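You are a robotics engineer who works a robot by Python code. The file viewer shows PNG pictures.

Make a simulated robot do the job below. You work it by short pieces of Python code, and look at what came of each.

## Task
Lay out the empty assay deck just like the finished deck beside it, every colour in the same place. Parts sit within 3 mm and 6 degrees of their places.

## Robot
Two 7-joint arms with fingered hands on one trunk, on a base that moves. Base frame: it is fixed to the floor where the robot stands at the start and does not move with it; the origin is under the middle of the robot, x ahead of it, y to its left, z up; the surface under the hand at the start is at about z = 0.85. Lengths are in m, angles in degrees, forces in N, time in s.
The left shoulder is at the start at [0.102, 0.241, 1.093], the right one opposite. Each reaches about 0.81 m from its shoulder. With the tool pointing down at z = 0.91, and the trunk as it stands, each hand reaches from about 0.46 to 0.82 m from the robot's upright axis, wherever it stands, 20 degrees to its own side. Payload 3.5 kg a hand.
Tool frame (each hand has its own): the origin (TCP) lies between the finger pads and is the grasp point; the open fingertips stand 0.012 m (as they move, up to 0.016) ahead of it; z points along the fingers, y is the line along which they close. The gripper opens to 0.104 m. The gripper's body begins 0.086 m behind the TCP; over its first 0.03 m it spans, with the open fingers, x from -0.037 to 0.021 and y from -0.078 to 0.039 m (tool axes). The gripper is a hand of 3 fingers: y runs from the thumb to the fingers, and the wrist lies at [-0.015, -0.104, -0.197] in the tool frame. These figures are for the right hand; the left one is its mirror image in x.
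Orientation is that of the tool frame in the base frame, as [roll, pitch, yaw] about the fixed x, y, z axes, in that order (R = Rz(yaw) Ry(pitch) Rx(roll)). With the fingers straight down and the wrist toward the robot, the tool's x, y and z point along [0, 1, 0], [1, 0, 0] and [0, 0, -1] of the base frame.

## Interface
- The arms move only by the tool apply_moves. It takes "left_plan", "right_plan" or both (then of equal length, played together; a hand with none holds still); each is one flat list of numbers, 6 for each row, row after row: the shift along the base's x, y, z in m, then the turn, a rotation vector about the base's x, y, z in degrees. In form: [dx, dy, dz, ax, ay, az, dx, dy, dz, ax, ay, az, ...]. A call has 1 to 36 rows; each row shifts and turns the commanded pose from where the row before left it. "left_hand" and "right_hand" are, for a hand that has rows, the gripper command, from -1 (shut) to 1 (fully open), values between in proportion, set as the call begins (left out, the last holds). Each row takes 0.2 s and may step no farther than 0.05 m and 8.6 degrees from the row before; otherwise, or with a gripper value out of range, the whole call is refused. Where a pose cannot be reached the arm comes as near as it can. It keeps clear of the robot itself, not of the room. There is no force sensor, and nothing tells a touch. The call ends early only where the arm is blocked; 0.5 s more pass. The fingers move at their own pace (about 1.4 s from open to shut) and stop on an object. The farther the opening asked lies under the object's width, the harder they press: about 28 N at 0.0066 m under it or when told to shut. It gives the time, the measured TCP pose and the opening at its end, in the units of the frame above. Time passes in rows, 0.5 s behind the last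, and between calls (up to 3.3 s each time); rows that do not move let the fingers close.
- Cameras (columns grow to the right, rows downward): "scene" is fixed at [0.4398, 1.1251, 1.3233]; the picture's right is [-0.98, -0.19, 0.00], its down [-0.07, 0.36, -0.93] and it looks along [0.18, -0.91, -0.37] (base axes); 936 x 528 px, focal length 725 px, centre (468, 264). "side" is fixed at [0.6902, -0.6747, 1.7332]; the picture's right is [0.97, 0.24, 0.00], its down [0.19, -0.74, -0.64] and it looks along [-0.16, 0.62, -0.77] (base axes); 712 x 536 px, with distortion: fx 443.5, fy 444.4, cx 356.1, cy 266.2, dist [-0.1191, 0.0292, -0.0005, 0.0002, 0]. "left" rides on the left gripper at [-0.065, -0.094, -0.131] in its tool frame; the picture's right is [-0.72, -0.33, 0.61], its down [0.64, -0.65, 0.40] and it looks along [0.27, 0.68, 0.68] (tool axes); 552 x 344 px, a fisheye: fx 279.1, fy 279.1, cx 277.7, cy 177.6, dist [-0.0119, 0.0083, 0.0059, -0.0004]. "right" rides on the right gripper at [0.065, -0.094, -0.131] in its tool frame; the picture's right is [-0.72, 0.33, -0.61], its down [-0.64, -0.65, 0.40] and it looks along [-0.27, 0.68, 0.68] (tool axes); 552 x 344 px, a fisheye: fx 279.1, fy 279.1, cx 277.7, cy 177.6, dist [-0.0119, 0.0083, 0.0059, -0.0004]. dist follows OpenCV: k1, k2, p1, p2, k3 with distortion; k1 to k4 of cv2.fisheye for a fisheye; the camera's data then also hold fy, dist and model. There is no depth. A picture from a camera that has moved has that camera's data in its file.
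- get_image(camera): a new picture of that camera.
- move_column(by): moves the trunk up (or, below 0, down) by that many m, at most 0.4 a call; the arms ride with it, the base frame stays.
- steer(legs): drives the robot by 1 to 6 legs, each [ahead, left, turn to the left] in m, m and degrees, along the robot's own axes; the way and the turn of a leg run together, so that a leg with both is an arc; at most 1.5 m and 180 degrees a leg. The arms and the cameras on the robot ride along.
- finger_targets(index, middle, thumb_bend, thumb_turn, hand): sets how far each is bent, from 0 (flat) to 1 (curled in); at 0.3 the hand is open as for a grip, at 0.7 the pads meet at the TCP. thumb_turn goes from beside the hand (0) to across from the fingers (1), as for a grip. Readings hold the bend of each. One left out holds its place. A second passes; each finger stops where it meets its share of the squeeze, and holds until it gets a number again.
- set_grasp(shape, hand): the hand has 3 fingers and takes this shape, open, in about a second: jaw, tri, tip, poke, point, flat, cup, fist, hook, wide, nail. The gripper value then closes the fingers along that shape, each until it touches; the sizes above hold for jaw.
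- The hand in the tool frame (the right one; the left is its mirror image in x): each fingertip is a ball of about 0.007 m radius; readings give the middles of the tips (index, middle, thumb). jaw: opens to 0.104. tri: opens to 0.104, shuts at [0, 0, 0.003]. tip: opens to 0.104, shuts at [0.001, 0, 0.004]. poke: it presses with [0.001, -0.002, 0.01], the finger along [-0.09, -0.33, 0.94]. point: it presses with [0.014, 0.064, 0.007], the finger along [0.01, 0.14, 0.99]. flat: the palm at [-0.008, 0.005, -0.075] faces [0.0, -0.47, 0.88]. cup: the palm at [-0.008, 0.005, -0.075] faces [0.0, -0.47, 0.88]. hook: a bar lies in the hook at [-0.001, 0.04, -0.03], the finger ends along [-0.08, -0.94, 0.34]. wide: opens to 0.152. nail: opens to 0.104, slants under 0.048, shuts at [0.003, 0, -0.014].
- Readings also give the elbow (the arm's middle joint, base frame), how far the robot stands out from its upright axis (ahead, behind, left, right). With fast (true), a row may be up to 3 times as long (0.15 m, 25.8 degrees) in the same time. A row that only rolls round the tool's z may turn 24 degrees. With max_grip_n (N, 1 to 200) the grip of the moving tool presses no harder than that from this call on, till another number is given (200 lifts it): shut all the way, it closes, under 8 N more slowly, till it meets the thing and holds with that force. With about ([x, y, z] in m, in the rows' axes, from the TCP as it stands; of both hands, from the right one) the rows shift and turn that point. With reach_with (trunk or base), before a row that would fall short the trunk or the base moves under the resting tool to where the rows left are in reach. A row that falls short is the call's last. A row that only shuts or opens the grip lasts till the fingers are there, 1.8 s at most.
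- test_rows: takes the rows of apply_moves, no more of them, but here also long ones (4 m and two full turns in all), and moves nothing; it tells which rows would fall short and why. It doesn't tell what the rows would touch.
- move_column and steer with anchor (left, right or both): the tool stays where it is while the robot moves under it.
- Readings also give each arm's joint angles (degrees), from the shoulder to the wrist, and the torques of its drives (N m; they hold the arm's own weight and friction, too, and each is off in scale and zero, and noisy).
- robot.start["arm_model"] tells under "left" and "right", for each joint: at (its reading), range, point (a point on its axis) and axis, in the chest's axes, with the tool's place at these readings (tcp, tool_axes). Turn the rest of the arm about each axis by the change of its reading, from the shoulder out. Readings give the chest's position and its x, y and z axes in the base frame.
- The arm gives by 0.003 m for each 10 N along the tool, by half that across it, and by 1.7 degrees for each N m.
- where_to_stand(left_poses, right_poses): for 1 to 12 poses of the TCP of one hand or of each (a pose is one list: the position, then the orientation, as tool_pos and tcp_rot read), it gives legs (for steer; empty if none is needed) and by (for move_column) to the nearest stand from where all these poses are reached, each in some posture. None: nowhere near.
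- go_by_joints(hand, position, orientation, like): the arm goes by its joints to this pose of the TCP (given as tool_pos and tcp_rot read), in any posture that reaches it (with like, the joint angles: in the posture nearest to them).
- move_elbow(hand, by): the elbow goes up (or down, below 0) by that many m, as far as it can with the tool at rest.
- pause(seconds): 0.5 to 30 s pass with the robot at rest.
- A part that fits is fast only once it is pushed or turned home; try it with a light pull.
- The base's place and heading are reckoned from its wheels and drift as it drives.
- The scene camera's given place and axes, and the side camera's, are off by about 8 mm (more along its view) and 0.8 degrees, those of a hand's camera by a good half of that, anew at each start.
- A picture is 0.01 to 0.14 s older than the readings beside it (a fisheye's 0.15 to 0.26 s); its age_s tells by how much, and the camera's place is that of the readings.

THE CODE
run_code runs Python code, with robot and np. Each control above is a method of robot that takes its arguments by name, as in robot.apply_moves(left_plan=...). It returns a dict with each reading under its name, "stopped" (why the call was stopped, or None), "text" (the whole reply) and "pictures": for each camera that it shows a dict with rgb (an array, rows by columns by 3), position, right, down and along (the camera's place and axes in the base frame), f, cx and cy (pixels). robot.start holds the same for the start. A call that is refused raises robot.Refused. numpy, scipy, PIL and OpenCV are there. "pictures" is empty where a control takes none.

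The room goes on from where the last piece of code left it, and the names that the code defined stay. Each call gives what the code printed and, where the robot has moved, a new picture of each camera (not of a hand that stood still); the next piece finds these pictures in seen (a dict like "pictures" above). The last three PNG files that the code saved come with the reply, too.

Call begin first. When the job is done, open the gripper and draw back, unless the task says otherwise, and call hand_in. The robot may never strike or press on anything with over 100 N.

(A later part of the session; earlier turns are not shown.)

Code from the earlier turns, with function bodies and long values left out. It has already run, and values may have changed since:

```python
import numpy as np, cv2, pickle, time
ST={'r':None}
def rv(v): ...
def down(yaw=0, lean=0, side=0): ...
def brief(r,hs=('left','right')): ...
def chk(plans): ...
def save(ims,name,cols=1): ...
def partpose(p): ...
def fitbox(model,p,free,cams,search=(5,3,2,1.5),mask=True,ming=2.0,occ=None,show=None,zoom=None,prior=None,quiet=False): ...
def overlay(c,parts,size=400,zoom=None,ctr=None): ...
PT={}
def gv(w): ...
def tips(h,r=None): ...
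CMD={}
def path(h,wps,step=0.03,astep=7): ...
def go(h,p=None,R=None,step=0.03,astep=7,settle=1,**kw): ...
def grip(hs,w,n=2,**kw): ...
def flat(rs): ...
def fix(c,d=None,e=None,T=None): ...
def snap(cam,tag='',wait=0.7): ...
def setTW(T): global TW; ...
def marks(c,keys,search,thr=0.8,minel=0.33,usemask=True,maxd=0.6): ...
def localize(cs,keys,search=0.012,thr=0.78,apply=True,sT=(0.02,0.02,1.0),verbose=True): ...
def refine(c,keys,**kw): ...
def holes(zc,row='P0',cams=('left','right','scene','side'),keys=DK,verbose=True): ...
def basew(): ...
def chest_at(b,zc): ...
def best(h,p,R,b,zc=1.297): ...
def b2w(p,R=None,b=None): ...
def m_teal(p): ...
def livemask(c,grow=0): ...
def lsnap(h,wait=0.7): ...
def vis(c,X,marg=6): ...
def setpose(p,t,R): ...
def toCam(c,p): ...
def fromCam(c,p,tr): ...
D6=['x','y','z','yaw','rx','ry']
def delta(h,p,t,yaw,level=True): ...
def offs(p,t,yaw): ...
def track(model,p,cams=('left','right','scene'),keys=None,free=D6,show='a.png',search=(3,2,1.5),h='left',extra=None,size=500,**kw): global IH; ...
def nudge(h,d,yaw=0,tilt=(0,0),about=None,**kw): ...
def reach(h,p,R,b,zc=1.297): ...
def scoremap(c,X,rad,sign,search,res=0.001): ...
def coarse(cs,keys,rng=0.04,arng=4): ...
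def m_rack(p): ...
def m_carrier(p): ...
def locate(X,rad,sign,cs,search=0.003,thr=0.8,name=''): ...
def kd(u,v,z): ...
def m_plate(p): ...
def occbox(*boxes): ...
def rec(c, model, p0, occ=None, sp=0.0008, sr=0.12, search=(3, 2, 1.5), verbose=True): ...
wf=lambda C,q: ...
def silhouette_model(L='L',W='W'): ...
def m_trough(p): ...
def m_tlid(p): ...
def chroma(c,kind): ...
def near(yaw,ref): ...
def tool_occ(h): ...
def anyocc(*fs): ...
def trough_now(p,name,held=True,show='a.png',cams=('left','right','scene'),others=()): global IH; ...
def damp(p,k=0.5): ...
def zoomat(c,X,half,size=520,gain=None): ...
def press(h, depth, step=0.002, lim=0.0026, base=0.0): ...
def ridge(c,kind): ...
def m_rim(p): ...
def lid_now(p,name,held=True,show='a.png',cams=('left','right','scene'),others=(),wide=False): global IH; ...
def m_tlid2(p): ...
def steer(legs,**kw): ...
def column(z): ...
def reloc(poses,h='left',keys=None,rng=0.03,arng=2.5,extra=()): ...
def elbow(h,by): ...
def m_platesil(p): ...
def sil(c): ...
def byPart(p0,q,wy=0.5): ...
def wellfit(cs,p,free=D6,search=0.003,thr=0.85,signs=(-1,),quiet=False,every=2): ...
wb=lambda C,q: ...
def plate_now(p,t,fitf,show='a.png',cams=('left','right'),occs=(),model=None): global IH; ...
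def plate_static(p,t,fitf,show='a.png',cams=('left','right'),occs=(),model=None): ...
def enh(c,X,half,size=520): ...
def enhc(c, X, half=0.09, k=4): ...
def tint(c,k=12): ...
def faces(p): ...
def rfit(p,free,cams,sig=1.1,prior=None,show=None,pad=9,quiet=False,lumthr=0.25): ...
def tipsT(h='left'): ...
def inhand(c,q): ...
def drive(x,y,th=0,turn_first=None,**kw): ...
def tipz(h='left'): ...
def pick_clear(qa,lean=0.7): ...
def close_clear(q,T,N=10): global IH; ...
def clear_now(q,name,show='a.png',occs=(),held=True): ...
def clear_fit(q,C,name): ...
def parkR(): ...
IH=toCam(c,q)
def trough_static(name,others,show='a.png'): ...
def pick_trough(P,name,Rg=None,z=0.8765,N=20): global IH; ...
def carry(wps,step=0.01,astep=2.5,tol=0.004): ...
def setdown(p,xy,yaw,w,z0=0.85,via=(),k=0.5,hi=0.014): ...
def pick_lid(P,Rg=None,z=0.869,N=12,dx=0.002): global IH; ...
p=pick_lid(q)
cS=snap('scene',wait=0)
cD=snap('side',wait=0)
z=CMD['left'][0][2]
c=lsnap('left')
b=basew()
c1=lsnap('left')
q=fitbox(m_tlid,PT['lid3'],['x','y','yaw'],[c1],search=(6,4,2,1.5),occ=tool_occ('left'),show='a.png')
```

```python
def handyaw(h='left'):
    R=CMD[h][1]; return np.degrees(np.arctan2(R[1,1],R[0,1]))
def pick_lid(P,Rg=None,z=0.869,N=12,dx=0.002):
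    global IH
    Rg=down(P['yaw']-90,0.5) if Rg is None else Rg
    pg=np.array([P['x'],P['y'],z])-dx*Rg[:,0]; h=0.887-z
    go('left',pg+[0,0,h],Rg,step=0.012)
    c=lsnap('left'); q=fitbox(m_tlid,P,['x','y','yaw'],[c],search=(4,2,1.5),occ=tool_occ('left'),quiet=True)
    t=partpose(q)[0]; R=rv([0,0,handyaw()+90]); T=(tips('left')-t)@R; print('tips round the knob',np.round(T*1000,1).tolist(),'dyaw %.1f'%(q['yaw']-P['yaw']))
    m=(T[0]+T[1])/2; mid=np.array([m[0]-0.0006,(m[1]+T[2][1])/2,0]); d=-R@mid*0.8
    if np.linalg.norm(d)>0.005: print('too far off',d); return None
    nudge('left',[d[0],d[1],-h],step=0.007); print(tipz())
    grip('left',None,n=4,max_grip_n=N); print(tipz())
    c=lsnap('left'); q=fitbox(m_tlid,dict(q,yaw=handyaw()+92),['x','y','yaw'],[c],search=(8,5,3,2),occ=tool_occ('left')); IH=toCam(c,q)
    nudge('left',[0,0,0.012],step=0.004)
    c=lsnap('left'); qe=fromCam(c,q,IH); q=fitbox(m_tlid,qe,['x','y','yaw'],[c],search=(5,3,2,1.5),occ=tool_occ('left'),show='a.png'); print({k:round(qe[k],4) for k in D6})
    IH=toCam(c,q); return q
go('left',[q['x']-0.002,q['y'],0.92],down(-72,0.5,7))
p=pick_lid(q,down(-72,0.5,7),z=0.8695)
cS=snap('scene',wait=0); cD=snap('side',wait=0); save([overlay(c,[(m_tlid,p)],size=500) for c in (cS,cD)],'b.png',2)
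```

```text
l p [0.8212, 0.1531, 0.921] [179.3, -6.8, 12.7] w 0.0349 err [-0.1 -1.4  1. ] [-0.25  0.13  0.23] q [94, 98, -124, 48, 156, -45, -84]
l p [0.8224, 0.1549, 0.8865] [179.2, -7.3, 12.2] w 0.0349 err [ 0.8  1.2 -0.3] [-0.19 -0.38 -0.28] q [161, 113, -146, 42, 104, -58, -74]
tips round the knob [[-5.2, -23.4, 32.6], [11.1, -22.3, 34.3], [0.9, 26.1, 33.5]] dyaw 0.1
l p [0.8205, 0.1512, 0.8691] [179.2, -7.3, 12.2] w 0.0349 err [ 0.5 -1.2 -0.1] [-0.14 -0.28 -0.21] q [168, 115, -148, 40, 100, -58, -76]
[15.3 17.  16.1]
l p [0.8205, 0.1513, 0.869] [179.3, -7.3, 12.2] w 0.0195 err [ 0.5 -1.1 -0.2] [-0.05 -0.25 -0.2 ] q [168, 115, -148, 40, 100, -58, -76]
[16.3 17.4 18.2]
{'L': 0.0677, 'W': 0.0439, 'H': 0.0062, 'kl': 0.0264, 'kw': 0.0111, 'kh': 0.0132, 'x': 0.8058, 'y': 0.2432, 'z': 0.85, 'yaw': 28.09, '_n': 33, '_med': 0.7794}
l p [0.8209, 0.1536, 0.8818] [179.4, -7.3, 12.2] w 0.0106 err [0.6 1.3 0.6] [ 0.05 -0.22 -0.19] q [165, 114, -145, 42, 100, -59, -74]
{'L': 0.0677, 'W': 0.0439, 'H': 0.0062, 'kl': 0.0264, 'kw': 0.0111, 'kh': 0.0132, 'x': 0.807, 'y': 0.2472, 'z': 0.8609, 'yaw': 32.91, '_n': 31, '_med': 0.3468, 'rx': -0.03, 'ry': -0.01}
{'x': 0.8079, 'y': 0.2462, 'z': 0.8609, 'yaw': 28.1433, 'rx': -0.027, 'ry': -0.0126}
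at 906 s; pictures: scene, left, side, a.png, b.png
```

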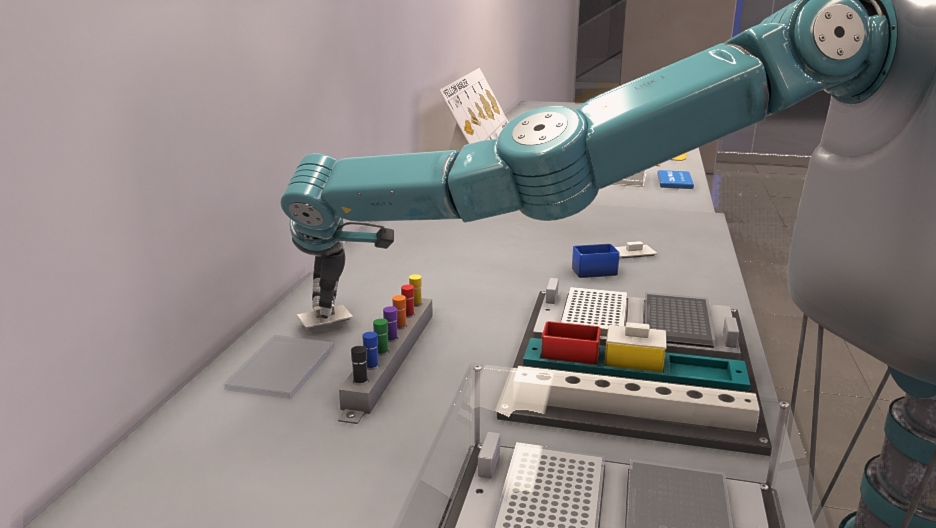

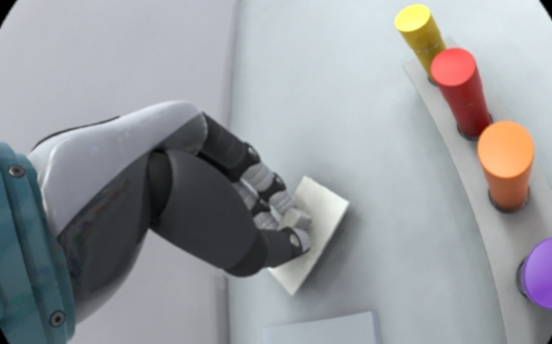

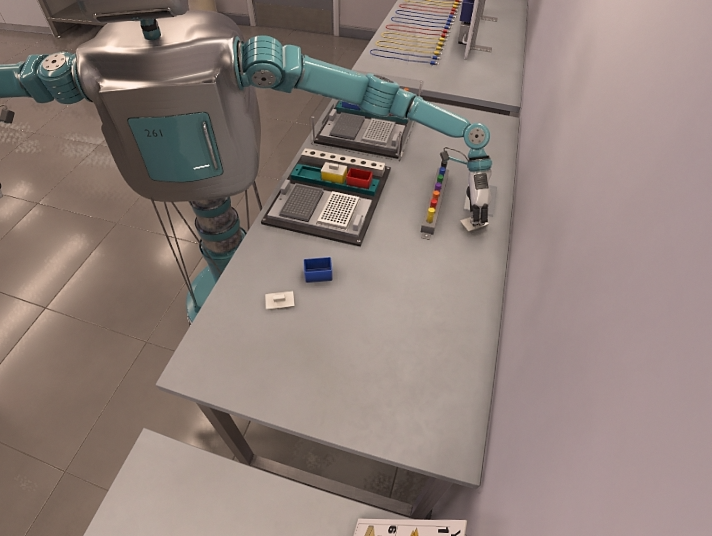

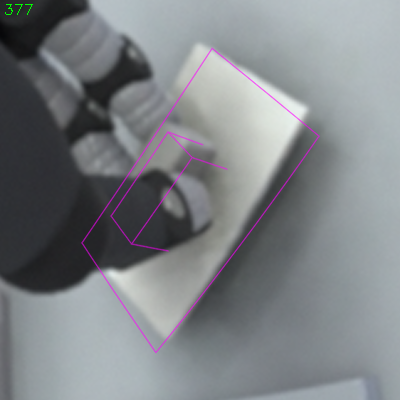

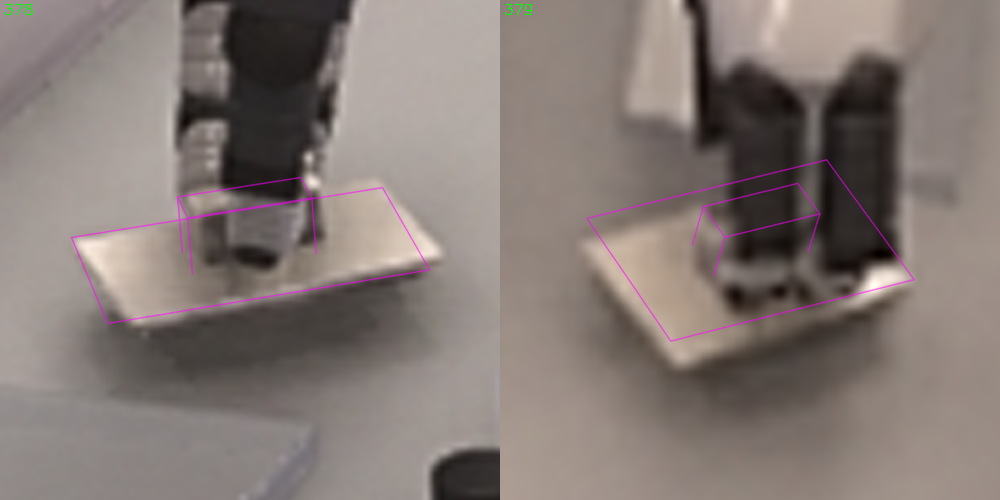

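```python
nudge('left',[0,0,-0.008],step=0.004)
press('left',0.004,step=0.0013,lim=0.0022); brief(ST['r'],('left',))
grip('left',0.036,n=4)
nudge('left',[0,0,0.03],step=0.008)
c=lsnap('left'); cS=snap('scene',wait=0); cD=snap('side',wait=0)
bq=None
for y0 in (25,33,41,49):
    q=fitbox(m_tlid,dict(p,z=0.85,yaw=y0,rx=0,ry=0,x=0.806,y=0.243),['x','y','yaw'],[c,cS],search=(8,5,3,2),occ=tool_occ('left'),quiet=True); print(y0,round(q['x'],4),round(q['y'],4),round(q['yaw'],1),q['_n'],q['_med'])
    if bq is None or q['_n']>bq['_n']: bq=q
save([overlay(k,[(m_tlid,bq)],size=500) for k in (c,cS,cD)],'b.png',3)
```

```text
l p [0.8197, 0.152, 0.8732] [179.3, -7.3, 12.2] w 0.0105 err [-0.4 -0.5  0. ] [-0.05 -0.25 -0.2 ] q [166, 115, -146, 41, 100, -59, -75]
  pressed 4.0 of 4.0 mm, lag [np.float64(0.4), np.float64(-0.5), np.float64(0.5), np.float64(0.4)]
t=909 | l p=[0.8211, 0.1513, 0.8696] e=[179.3, -7.4, 12.2] w=0.0102 q=[168, 115, -148, 40, 99, -58, -76]
l p [0.8206, 0.153, 0.8682] [179.3, -7.3, 12.2] w 0.0369 err [ 0.4  0.6 -1. ] [-0.05 -0.25 -0.2 ] q [168, 115, -148, 39, 99, -59, -76]
l p [0.8211, 0.1534, 0.8986] [179.4, -7.3, 12.2] w 0.0366 err [ 0.8  1.1 -0.6] [ 0.05 -0.22 -0.19] q [160, 114, -140, 46, 99, -60, -71]
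25 0.8075 0.2425 38.0 181 0.42609421931483815
33 0.8074 0.2425 38.0 182 0.4378786498281576
41 0.8075 0.2425 38.0 182 0.4320345309342459
49 0.8075 0.2425 38.0 182 0.4325245963315657
at 913 s; pictures: scene, left, side, b.png
```

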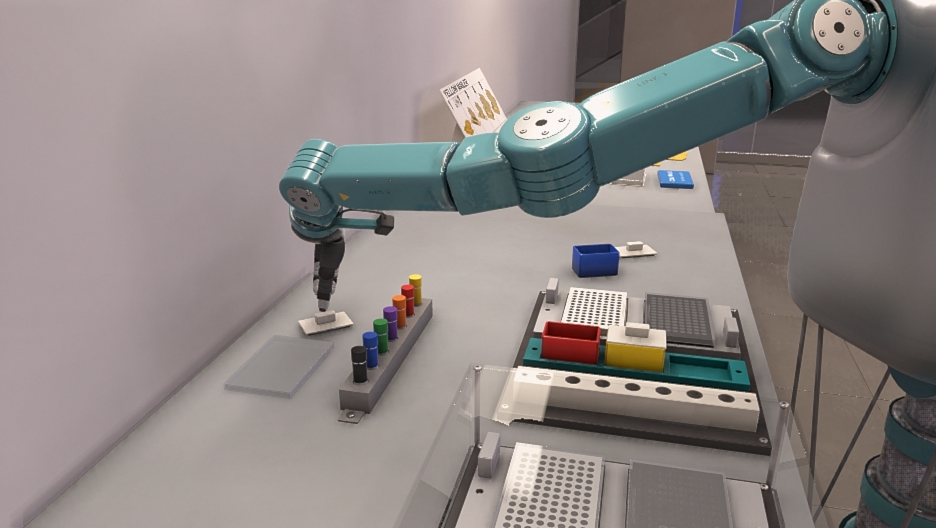

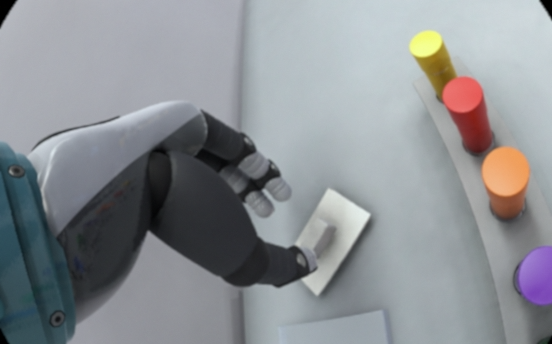

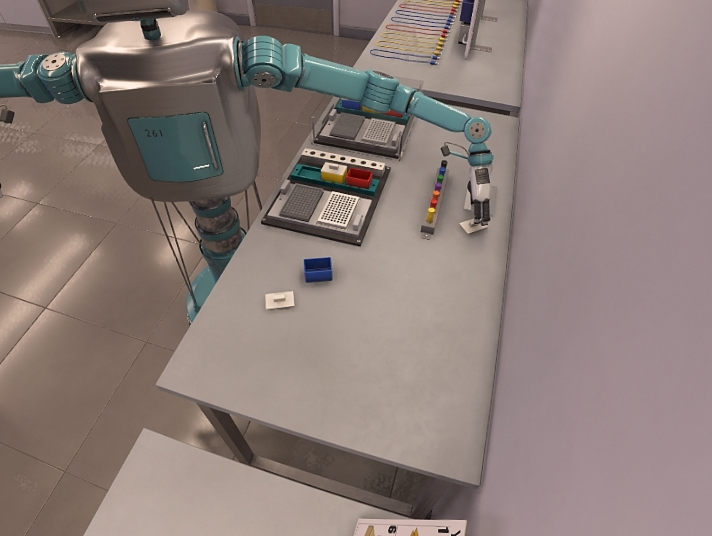

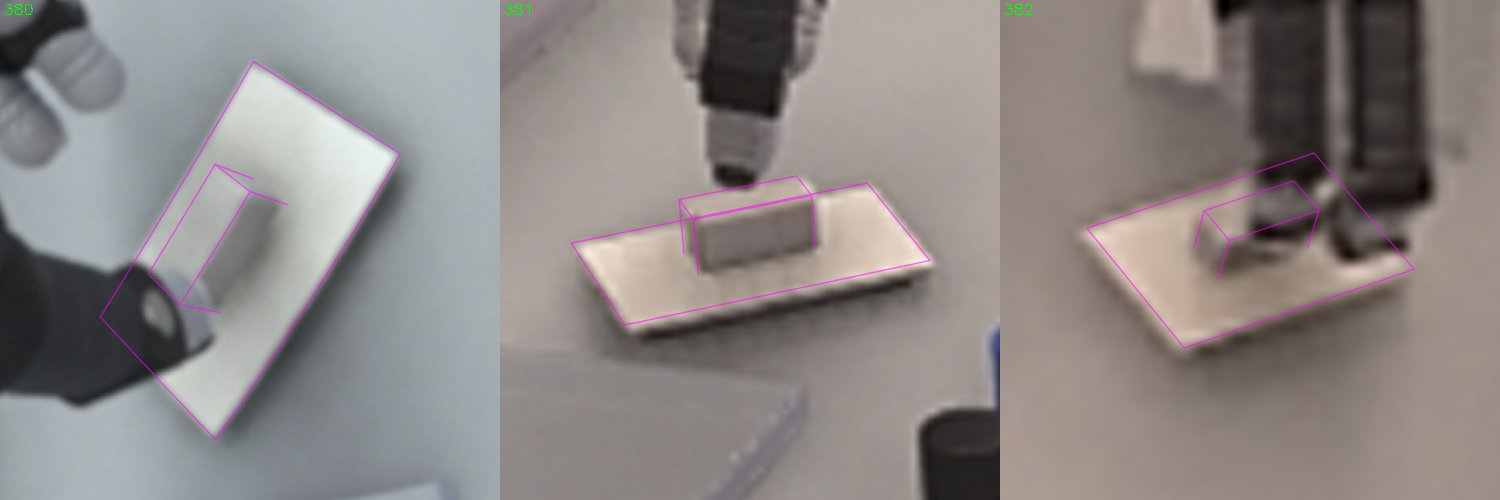

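```python
go('left',[0.80,0.235,0.94],down(-52,0.5)); print(ST['r']['left_elbow'])
elbow('left',0.12)
```

```text
l p [0.8131, 0.15, 0.9389] [179.7, -0.2, 32.5] w 0.0366 err [-0.7  1.4 -1.1] [ 0.28 -0.03  0.11] q [144, 115, -125, 62, 89, -57, -35]
[0.5107, 0.3571, 1.148]
elbow [0.5339, 0.336, 1.2632] [60, 102, -95, 60, 155, -31, -57] None
at 918 s; pictures: scene, left, side
```

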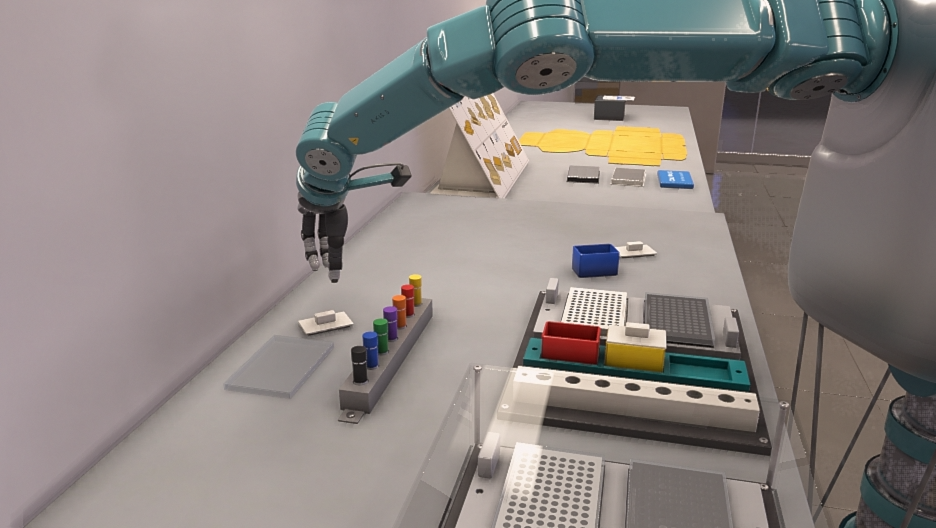

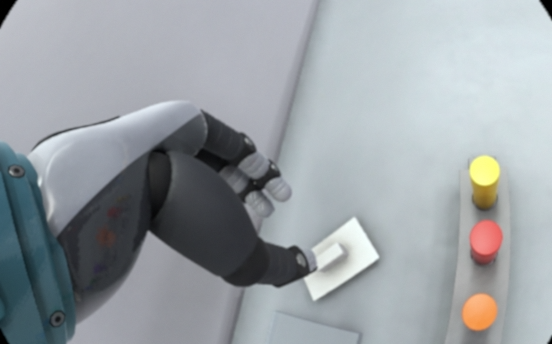

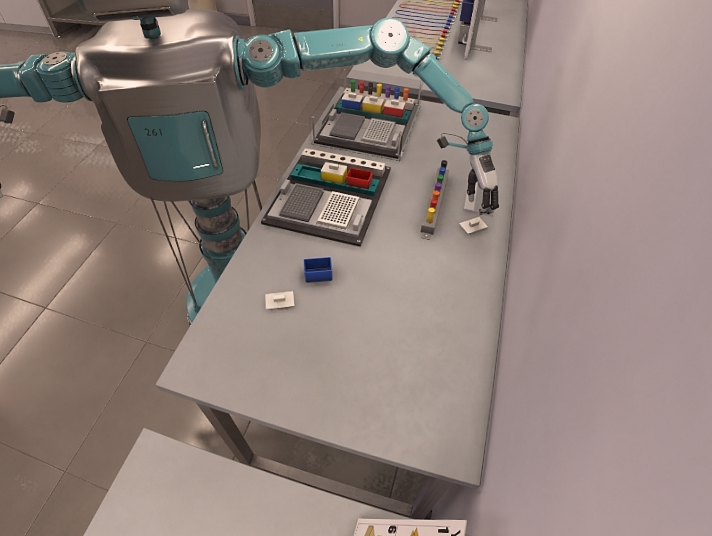

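```python
c=lsnap('left'); q=fitbox(m_tlid,bq,['x','y','yaw'],[c],search=(4,2,1.5),occ=tool_occ('left'))
grip('left',0.03,n=2,quiet=True)
p=pick_lid(q); print(ST['r']['left_elbow'])
cS=snap('scene',wait=0); cD=snap('side',wait=0); save([overlay(c,[(m_tlid,p)],size=500) for c in (cS,cD)],'b.png',2)
```

```text
{'L': 0.0677, 'W': 0.0439, 'H': 0.0062, 'kl': 0.0264, 'kw': 0.0111, 'kh': 0.0132, 'x': 0.8083, 'y': 0.2428, 'z': 0.85, 'yaw': 37.67, '_n': 82, '_med': 0.0894, 'rx': 0, 'ry': 0}
l p [0.8222, 0.1526, 0.8873] [179.5, 0.0, 32.1] w 0.0302 err [ 1.4 -1.6  0.3] [-0.   -0.    0.04] q [103, 95, -142, 49, 165, -33, -69]
tips round the knob [[-8.2, -22.6, 32.7], [8.0, -23.3, 32.9], [-1.6, 22.1, 33.8]] dyaw -0.2
Traceback (most recent call last):
  File "code157", line 12, in pick_lid
    nudge('left',[d[0],d[1],-h],step=0.007); print(tipz())
    ~~~~~^^^^^^^^^^^^^^^^^^^^^^^^^^^^^^^^^^
  File "code40", line 4, in nudge
    kw.setdefault('blend',0); return go(h,A@(pc-o)+o+np.array(d,float),A@Rc,**kw)
                                     ~~^^^^^^^^^^^^^^^^^^^^^^^^^^^^^^^^^^^^^^^^^^
  File "code25", line 37, in go
    def go(h,p=None,R=None,step=0.03,astep=7,settle=1,**kw): return run({h:path(h,[(p,R)],step,astep)+Z6*settle},**kw)
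                                                                    ~~~^^^^^^^^^^^^^^^^^^^^^^^^^^^^^^^^^^^^^^^^^^^^^^^
  File "code25", line 18, in run
    if bad: raise Short(str(bad))
            ^^^^^^^^^^^^^^^^^^^^^
Short: [('left hand would fall short', 'row 2, 3 (row 2: joint 3, 5 at its end (1 is at the shoulder); short by 0.007 m and 0.0 degrees; another posture of the arm reaches the last pose; with reach_with the robot looks for a place from which the rows are in reach)')]
at 922 s; pictures: scene, left, side
```

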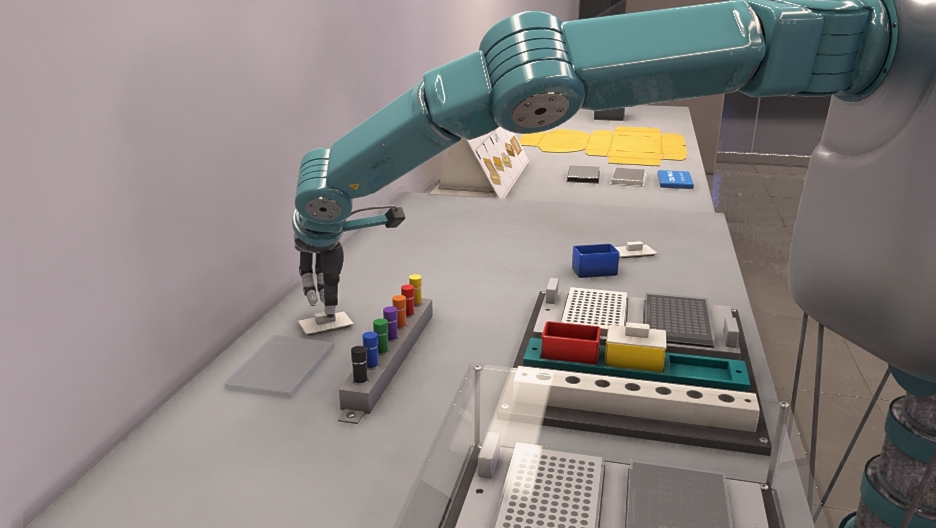

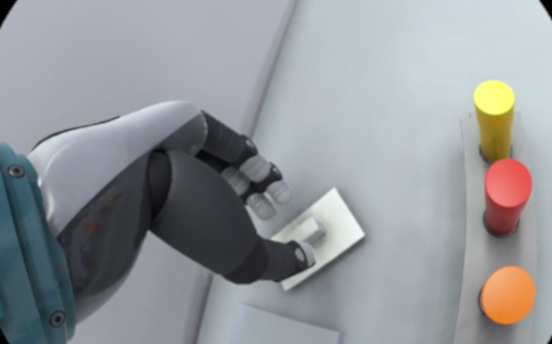

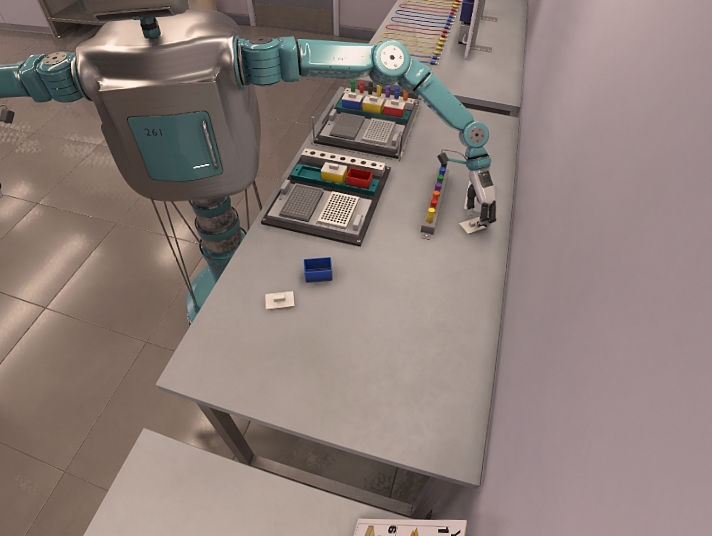

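```python
nudge('left',[0,0,0.025],step=0.01)
column(1.22); brief(ST['r'],('left',)); print(ST['r']['left_elbow'])
elbow('left',-0.04)
print(chk({'left':path('left',[(np.array([q['x'],q['y'],0.867]),down(q['yaw']-90,0.5))],0.01,5)}))
```

```text
l p [0.8222, 0.1544, 0.9126] [179.7, -0.1, 32.0] w 0.0301 err [0.9 0.6 0.5] [ 0.22  0.04 -0.07] q [97, 100, -126, 53, 148, -35, -58]
chest [0.0161, 0.1852, 1.2219]
t=925 | l p=[0.822, 0.1539, 0.9124] e=[179.7, 0.0, 32.0] w=0.0301 q=[95, 104, -116, 57, 137, -38, -51]
[0.5325, 0.3408, 1.2057]
elbow [0.5228, 0.3516, 1.1713] [123, 108, -126, 57, 113, -46, -42] None
([], {'stopped': None, 'text': 'every row is in reach\nleft fingertips at the last pose, as now bent (base frame): [[0.828, 0.133, 0.862], [0.843, 0.142, 0.862], [0.81, 0.175, 0.863]]', 'every row is in reach': '', 'left fingertips at the last pose, as now bent (base frame)': [[0.828, 0.133, 0.862], [0.843, 0.142, 0.862], [0.81, 0.175, 0.863]], 'pictures': {}})
at 927 s; pictures: scene, left, side
```

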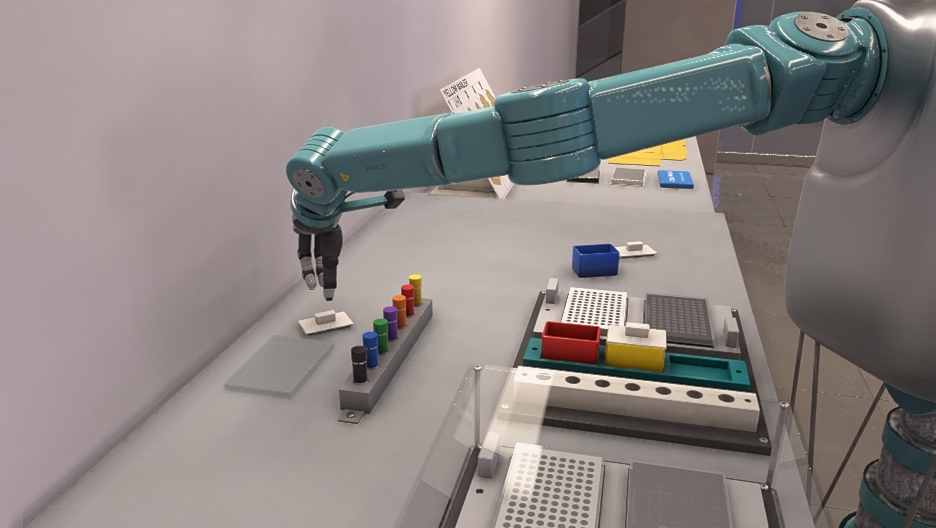

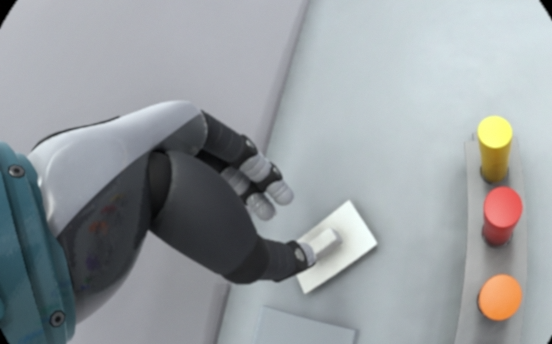

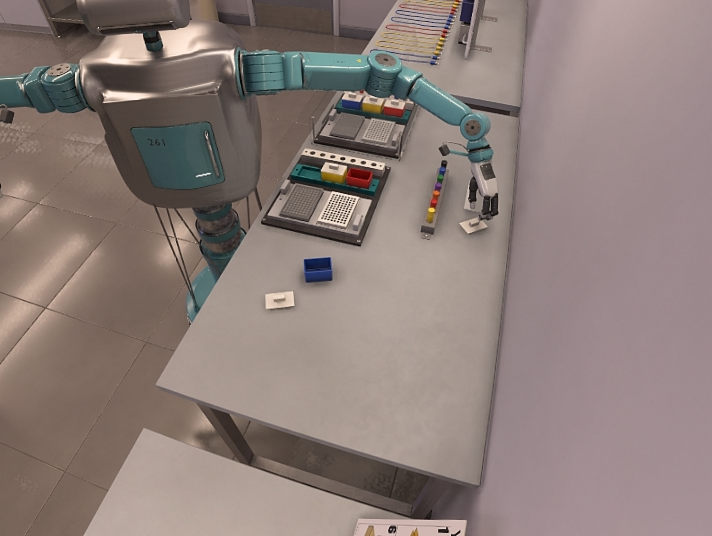

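```python
p=pick_lid(q); print(ST['r']['left_elbow'])
z=CMD['left'][0][2]
via=[([0.79,0.10,z],down(-52,0.5)),([0.67,-0.05,z],down(-57,0.5)),([0.55,-0.13,z],down(-63,0.5))]
print(chk({'left':path('left',via+[([0.465,-0.14,0.868],down(-66,0.5))],0.03,5)})[0])
cS=snap('scene',wait=0); cD=snap('side',wait=0); save([overlay(c,[(m_tlid,p)],size=500) for c in (cS,cD)],'b.png',2)
```

```text
l p [0.8202, 0.1544, 0.8856] [179.6, 0.0, 32.0] w 0.0301 err [-0.8 -0.  -1.4] [ 0.08  0.06 -0.06] q [129, 107, -136, 54, 119, -43, -47]
tips round the knob [[-7.0, -22.8, 31.6], [9.2, -23.5, 31.8], [-0.5, 22.0, 32.5]] dyaw -0.2
l p [0.8198, 0.1544, 0.867] [179.6, 0.0, 31.9] w 0.0302 err [-0.4 -0.2 -1.7] [ 0.06  0.05 -0.14] q [134, 107, -143, 52, 122, -41, -50]
[12.7 14.3 13.6]
l p [0.8199, 0.1545, 0.8668] [179.8, 0.1, 32.0] w 0.0178 err [-0.3 -0.1 -1.9] [ 0.16  0.25 -0.04] q [134, 107, -143, 52, 122, -42, -50]
[14.8 14.  15.1]
{'L': 0.0677, 'W': 0.0439, 'H': 0.0062, 'kl': 0.0264, 'kw': 0.0111, 'kh': 0.0132, 'x': 0.8052, 'y': 0.2439, 'z': 0.85, 'yaw': 52.42, '_n': 52, '_med': 0.2262, 'rx': 0, 'ry': 0}
l p [0.8212, 0.1533, 0.8799] [179.3, 0.0, 32.0] w 0.013 err [ 1.1 -1.1 -0.8] [-0.18 -0.14 -0.04] q [130, 108, -138, 54, 120, -42, -48]
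{'L': 0.0677, 'W': 0.0439, 'H': 0.0062, 'kl': 0.0264, 'kw': 0.0111, 'kh': 0.0132, 'x': 0.8069, 'y': 0.2433, 'z': 0.8624, 'yaw': 51.58, '_n': 45, '_med': 0.2719, 'rx': -0.33, 'ry': 0.39}
{'x': 0.8074, 'y': 0.2422, 'z': 0.8624, 'yaw': 52.3543, 'rx': -0.3251, 'ry': 0.3914}
[0.524, 0.3427, 1.1618]
[]
at 934 s; pictures: scene, left, side, a.png, b.png
```

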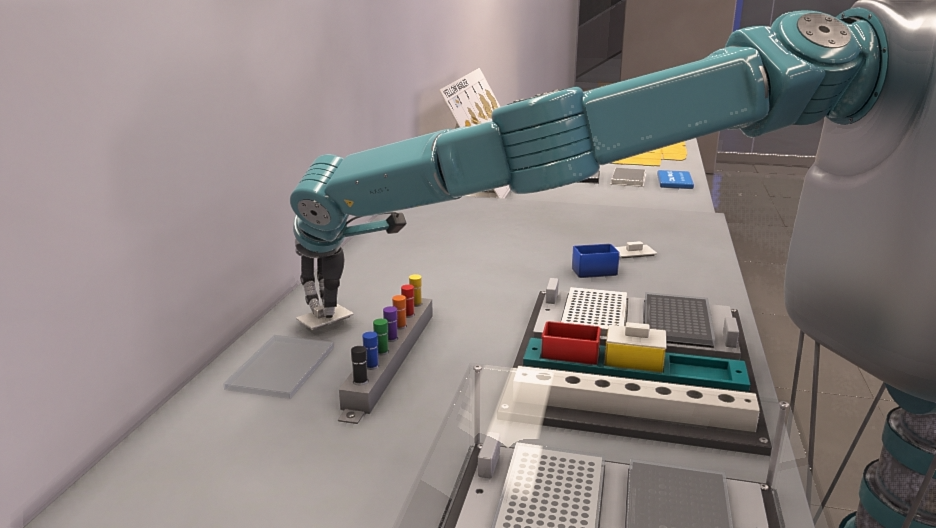

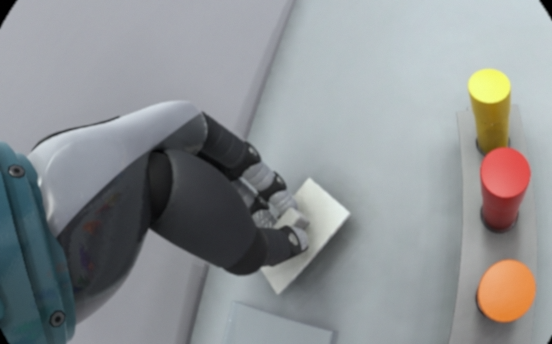

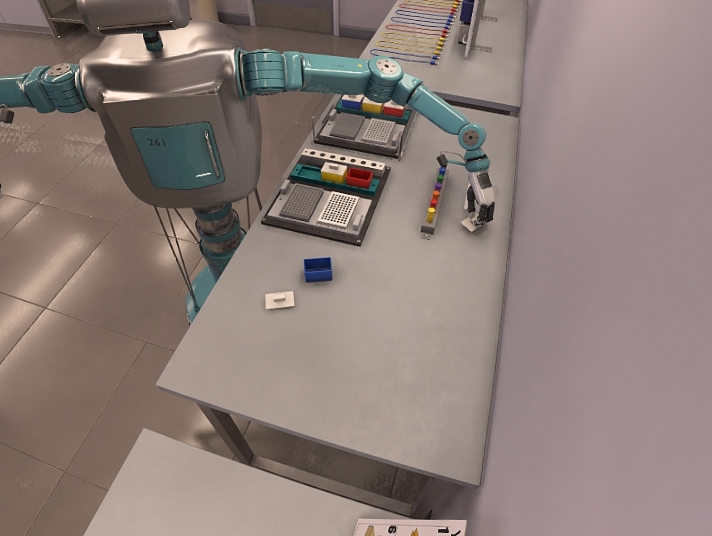

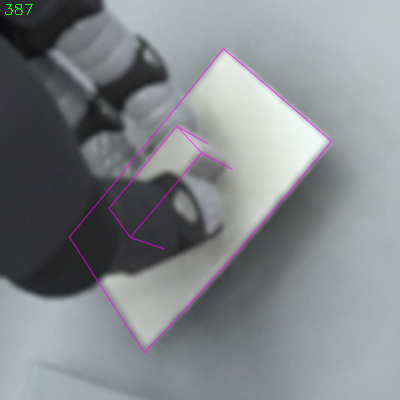

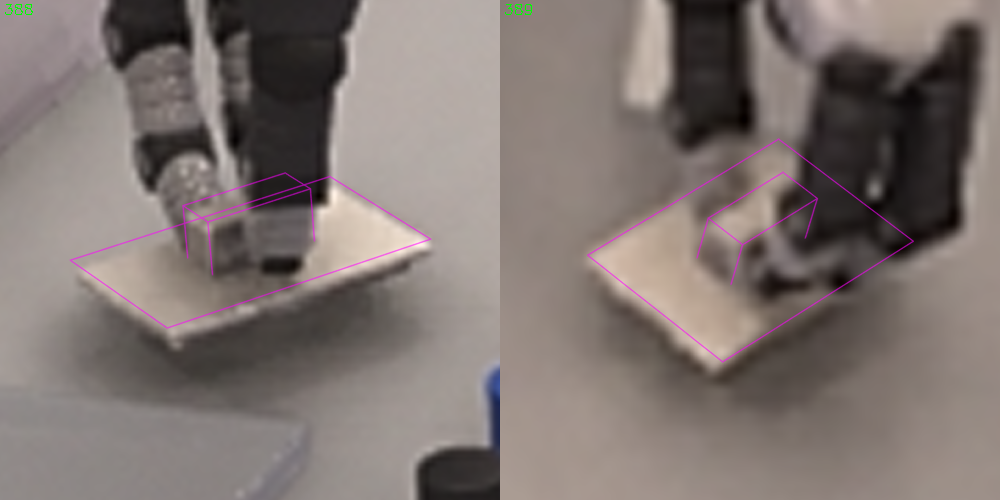

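```python
print(np.round(np.array(ST['r']['left_fingertips'])*1000,1).tolist(),ST['r']['left_bend'])
nudge('left',[0,0,-0.008],step=0.004)
press('left',0.004,step=0.0013,lim=0.002)
grip('left',0.03,n=4)
nudge('left',[0,0,0.025],step=0.008)
c=lsnap('left'); q=fitbox(m_tlid,dict(p,z=0.85,rx=0,ry=0),['x','y','yaw'],[c],search=(8,5,3,2),occ=tool_occ('left'))
p=pick_lid(q,z=0.8708); print(np.round(np.array(ST['r']['left_fingertips'])*1000,1).tolist(),ST['r']['left_bend'])
cS=snap('scene',wait=0); cD=snap('side',wait=0); save([overlay(c,[(m_tlid,p)],size=500) for c in (cS,cD)],'b.png',2)
```

```text
[[-5.4, 12.1, 3.9], [11.9, 7.6, 4.4], [-0.5, -12.9, 2.9]] [0.68, 0.7, 0.65, 1.0]
l p [0.8202, 0.1537, 0.873] [179.2, 0.1, 32.0] w 0.011 err [ 0.1 -0.8  0.3] [-0.32 -0.12 -0.04] q [133, 108, -141, 53, 121, -42, -50]
  pressed 4.0 of 4.0 mm, lag [np.float64(-0.8), np.float64(0.1), np.float64(0.1), np.float64(0.2)]
l p [0.8206, 0.1551, 0.8684] [179.2, 0.1, 32.0] w 0.0302 err [ 0.3  0.6 -0.3] [-0.32 -0.12 -0.04] q [134, 108, -143, 52, 122, -42, -50]
l p [0.8196, 0.1548, 0.8942] [179.2, 0.1, 32.0] w 0.0291 err [-0.6  0.2  0.5] [-0.32 -0.12 -0.04] q [126, 108, -132, 56, 117, -44, -46]
{'L': 0.0677, 'W': 0.0439, 'H': 0.0062, 'kl': 0.0264, 'kw': 0.0111, 'kh': 0.0132, 'x': 0.8067, 'y': 0.2429, 'z': 0.85, 'yaw': 46.89, '_n': 77, '_med': 0.2711, 'rx': 0, 'ry': 0}
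l p [0.8197, 0.1537, 0.8871] [179.3, 0.2, 41.2] w 0.0291 err [ 0.2 -0.7  0.1] [-0.28 -0.01 -0.08] q [118, 109, -129, 62, 111, -36, -29]
tips round the knob [[-7.5, -23.4, 33.4], [9.3, -23.1, 33.5], [-1.2, 22.9, 34.5]] dyaw 0.0
l p [0.8194, 0.1536, 0.871] [179.2, 0.2, 41.1] w 0.0291 err [ 0.1 -0.6  0.2] [-0.28 -0.08 -0.16] q [122, 108, -135, 61, 114, -33, -32]
[17.2 17.3 18.3]
l p [0.8195, 0.1534, 0.8715] [179.2, 0.2, 41.1] w 0.0027 err [ 0.2 -0.7  0.7] [-0.28 -0.08 -0.16] q [122, 108, -135, 61, 114, -33, -32]
[16.1 18.3 18.1]
{'L': 0.0677, 'W': 0.0439, 'H': 0.0062, 'kl': 0.0264, 'kw': 0.0111, 'kh': 0.0132, 'x': 0.8056, 'y': 0.2436, 'z': 0.85, 'yaw': 41.73, '_n': 47, '_med': 0.086, 'rx': 0, 'ry': 0}
l p [0.8185, 0.1539, 0.8829] [179.2, 0.2, 41.1] w 0.0031 err [-0.8 -0.3  0.1] [-0.28 -0.08 -0.16] q [119, 109, -131, 62, 112, -35, -30]
{'L': 0.0677, 'W': 0.0439, 'H': 0.0062, 'kl': 0.0264, 'kw': 0.0111, 'kh': 0.0132, 'x': 0.805, 'y': 0.2442, 'z': 0.86, 'yaw': 41.72, '_n': 44, '_med': 0.1947, 'rx': 0.05, 'ry': -0.04}
{'x': 0.8055, 'y': 0.2441, 'z': 0.86, 'yaw': 41.6435, 'rx': 0.0538, 'ry': -0.0359}
[[-6.4, 7.6, 5.5], [9.3, 10.4, 3.7], [0.7, -13.0, 4.1]] [0.67, 0.68, 0.68, 1.0]
at 947 s; pictures: scene, left, side, a.png, b.png
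```

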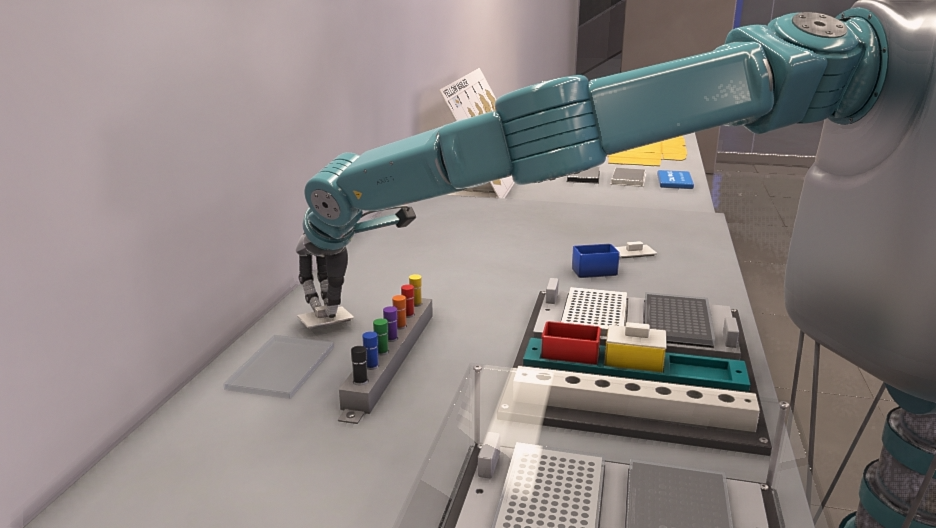

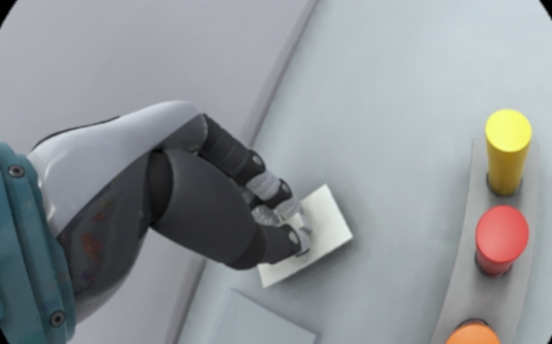

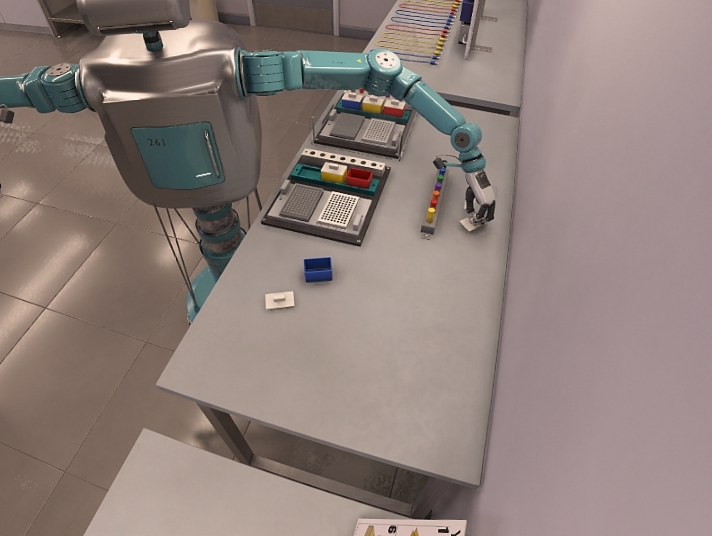

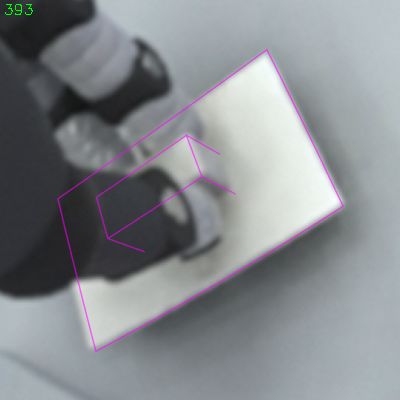

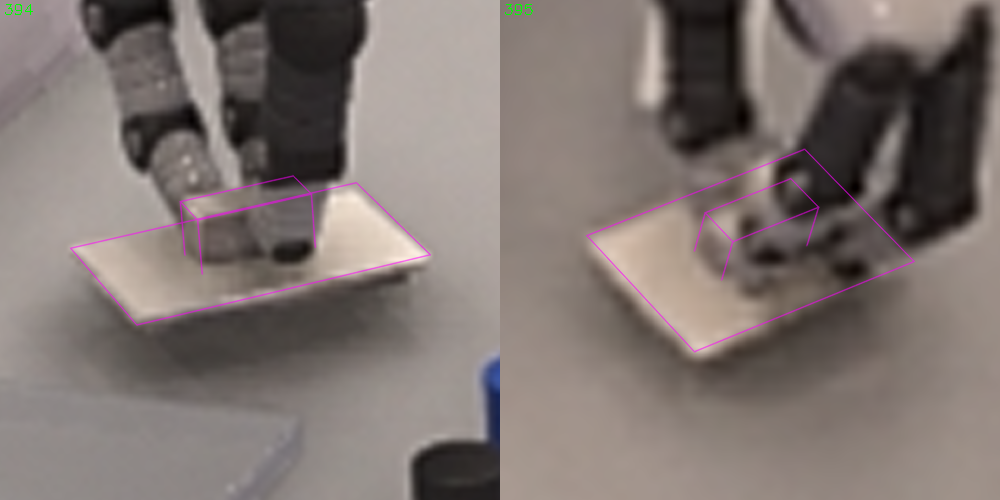

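```python
z=CMD['left'][0][2]
via=[([0.79,0.10,z],down(-47,0.5)),([0.67,-0.05,z],down(-53,0.5)),([0.55,-0.13,z],down(-58,0.5))]
setdown(p,(0.47,-0.14),25,0.03,via=via,hi=0.010)
c=lsnap('left'); print(ST['r']['left_elbow'])
PT['lid3']=fitbox(m_tlid,dict(p,x=0.47,y=-0.14,z=0.85,yaw=25,rx=0,ry=0),['x','y','yaw'],[c],search=(8,5,3,2,1.5),show='a.png',occ=tool_occ('left'))
```

```text
l p [0.7919, 0.0142, 0.8822] [179.6, 0.0, 37.6] w 0.0035 err [ 1.5 -0.8 -0.6] [0.07 0.07 0.21] q [111, 90, -136, 66, 110, -24, -9]
l p [0.6567, -0.1235, 0.883] [179.1, -0.2, 31.3] w 0.0035 err [ 0.5 -1.   0.2] [-0.2  -0.4  -0.09] q [107, 79, -129, 88, 62, -30, 48]
l p [0.5297, -0.1926, 0.8829] [179.4, 0.0, 26.4] w 0.0035 err [ 0.8 -2.2  0.1] [-0.08 -0.05  0.01] q [100, 67, -121, 99, 46, -42, 72]
l p [0.4487, -0.1959, 0.8817] [179.2, 0.0, 24.5] w 0.0035 err [ 1.2 -0.5 -1.2] [-0.16 -0.17 -0.04] q [96, 62, -117, 110, 38, -52, 83]
l p [0.448, -0.1969, 0.8763] [179.3, 0.0, 24.4] w 0.0035 err [ 0.3 -1.4 -0.3] [-0.03 -0.08 -0.13] q [95, 62, -117, 109, 37, -52, 84]
  pressed 7.5 of 7.5 mm, lag [np.float64(1.2), np.float64(0.6), np.float64(0.4), np.float64(1.4), np.float64(2.5)]
t=964 | l p=[0.4478, -0.1968, 0.8716] e=[179.1, 0.1, 24.5] w=0.0035 q=[94, 61, -117, 108, 36, -51, 85]
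l p [0.4475, -0.196, 0.8698] [179.2, 0.1, 24.4] w 0.0312 err [-0.3 -0.6  0.7] [-0.17 -0.04 -0.13] q [94, 61, -117, 108, 36, -51, 85]
l p [0.4479, -0.1953, 0.9191] [179.2, 0.1, 24.4] w 0.0312 err [0.1 0.2 0. ] [-0.17 -0.04 -0.13] q [100, 64, -115, 112, 43, -55, 79]
[0.5426, 0.1307, 1.2178]
{'L': 0.0677, 'W': 0.0439, 'H': 0.0062, 'kl': 0.0264, 'kw': 0.0111, 'kh': 0.0132, 'x': 0.47, 'y': -0.141, 'z': 0.85, 'yaw': 27.84, '_n': 79, '_med': 0.1965, 'rx': 0, 'ry': 0}
at 968 s; pictures: scene, left, side, a.png
```

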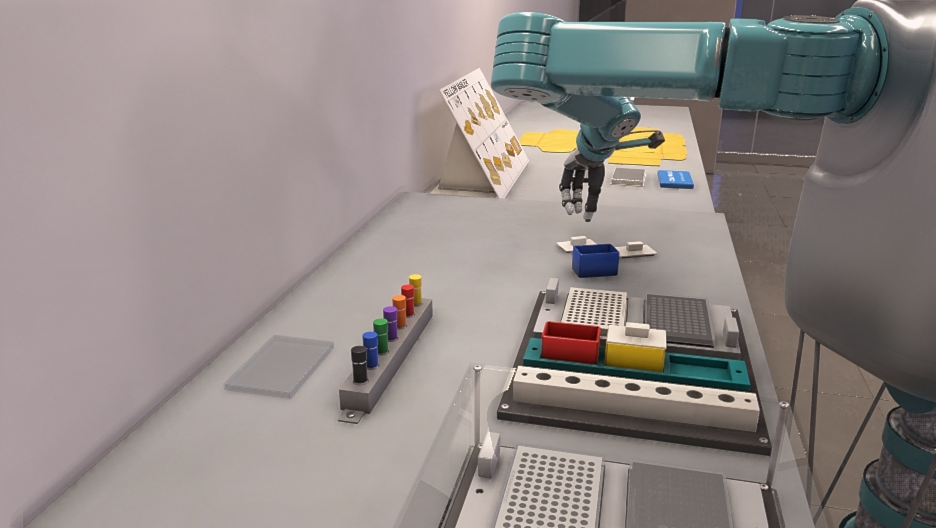

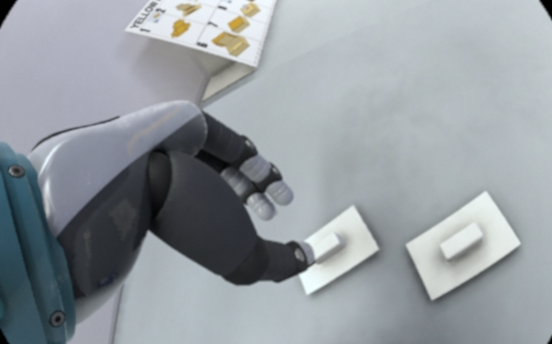

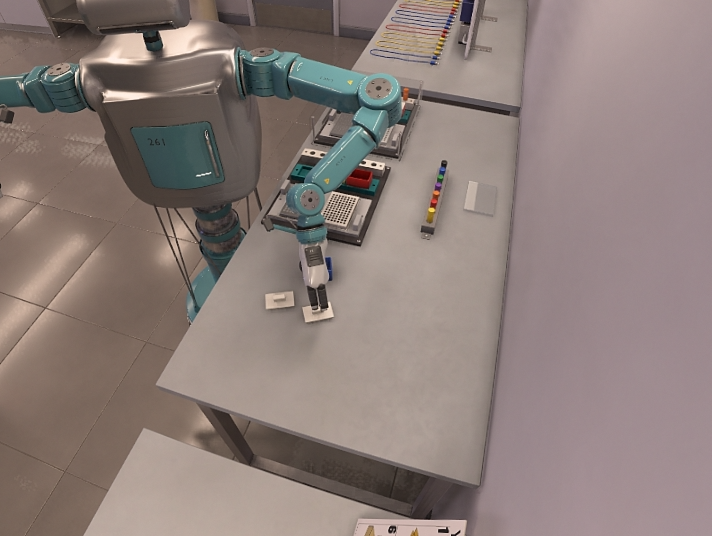

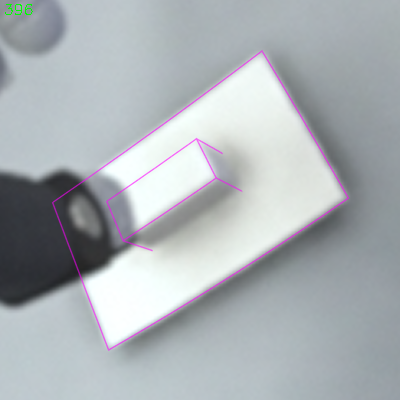

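```python
go('left',[0.55,-0.08,0.97],down(-55),left_hand=gv(0.098))
elbow('left',-0.07)
B=PT['clearB']
W=[([0.74,0.12,0.98],down(-30)),([0.80,0.40,0.96],down(-3)),([B['x'],B['y'],0.90],down(-2.5)),([B['x'],B['y'],0.858],down(-2.5)),([B['x'],B['y'],0.88],down(-2.5)),([0.80,0.08,0.88],down(-10)),([0.59,0.0,0.88],down(-15)),([0.59,0.0,0.858],down(-15))]
print(chk({'left':path('left',W,0.048,8)})[0])
```

```text
l p [0.5336, -0.1401, 0.9699] [179.9, 0.0, 29.3] w 0.0966 err [-0.4  0.4 -0.1] [-0.08 -0.06 -0.09] q [106, 82, -111, 114, 54, -56, 61]
elbow [0.5496, 0.2332, 1.1579] [36, 76, -32, 114, 50, -68, 51] None
[]
at 972 s; pictures: scene, left, side
```

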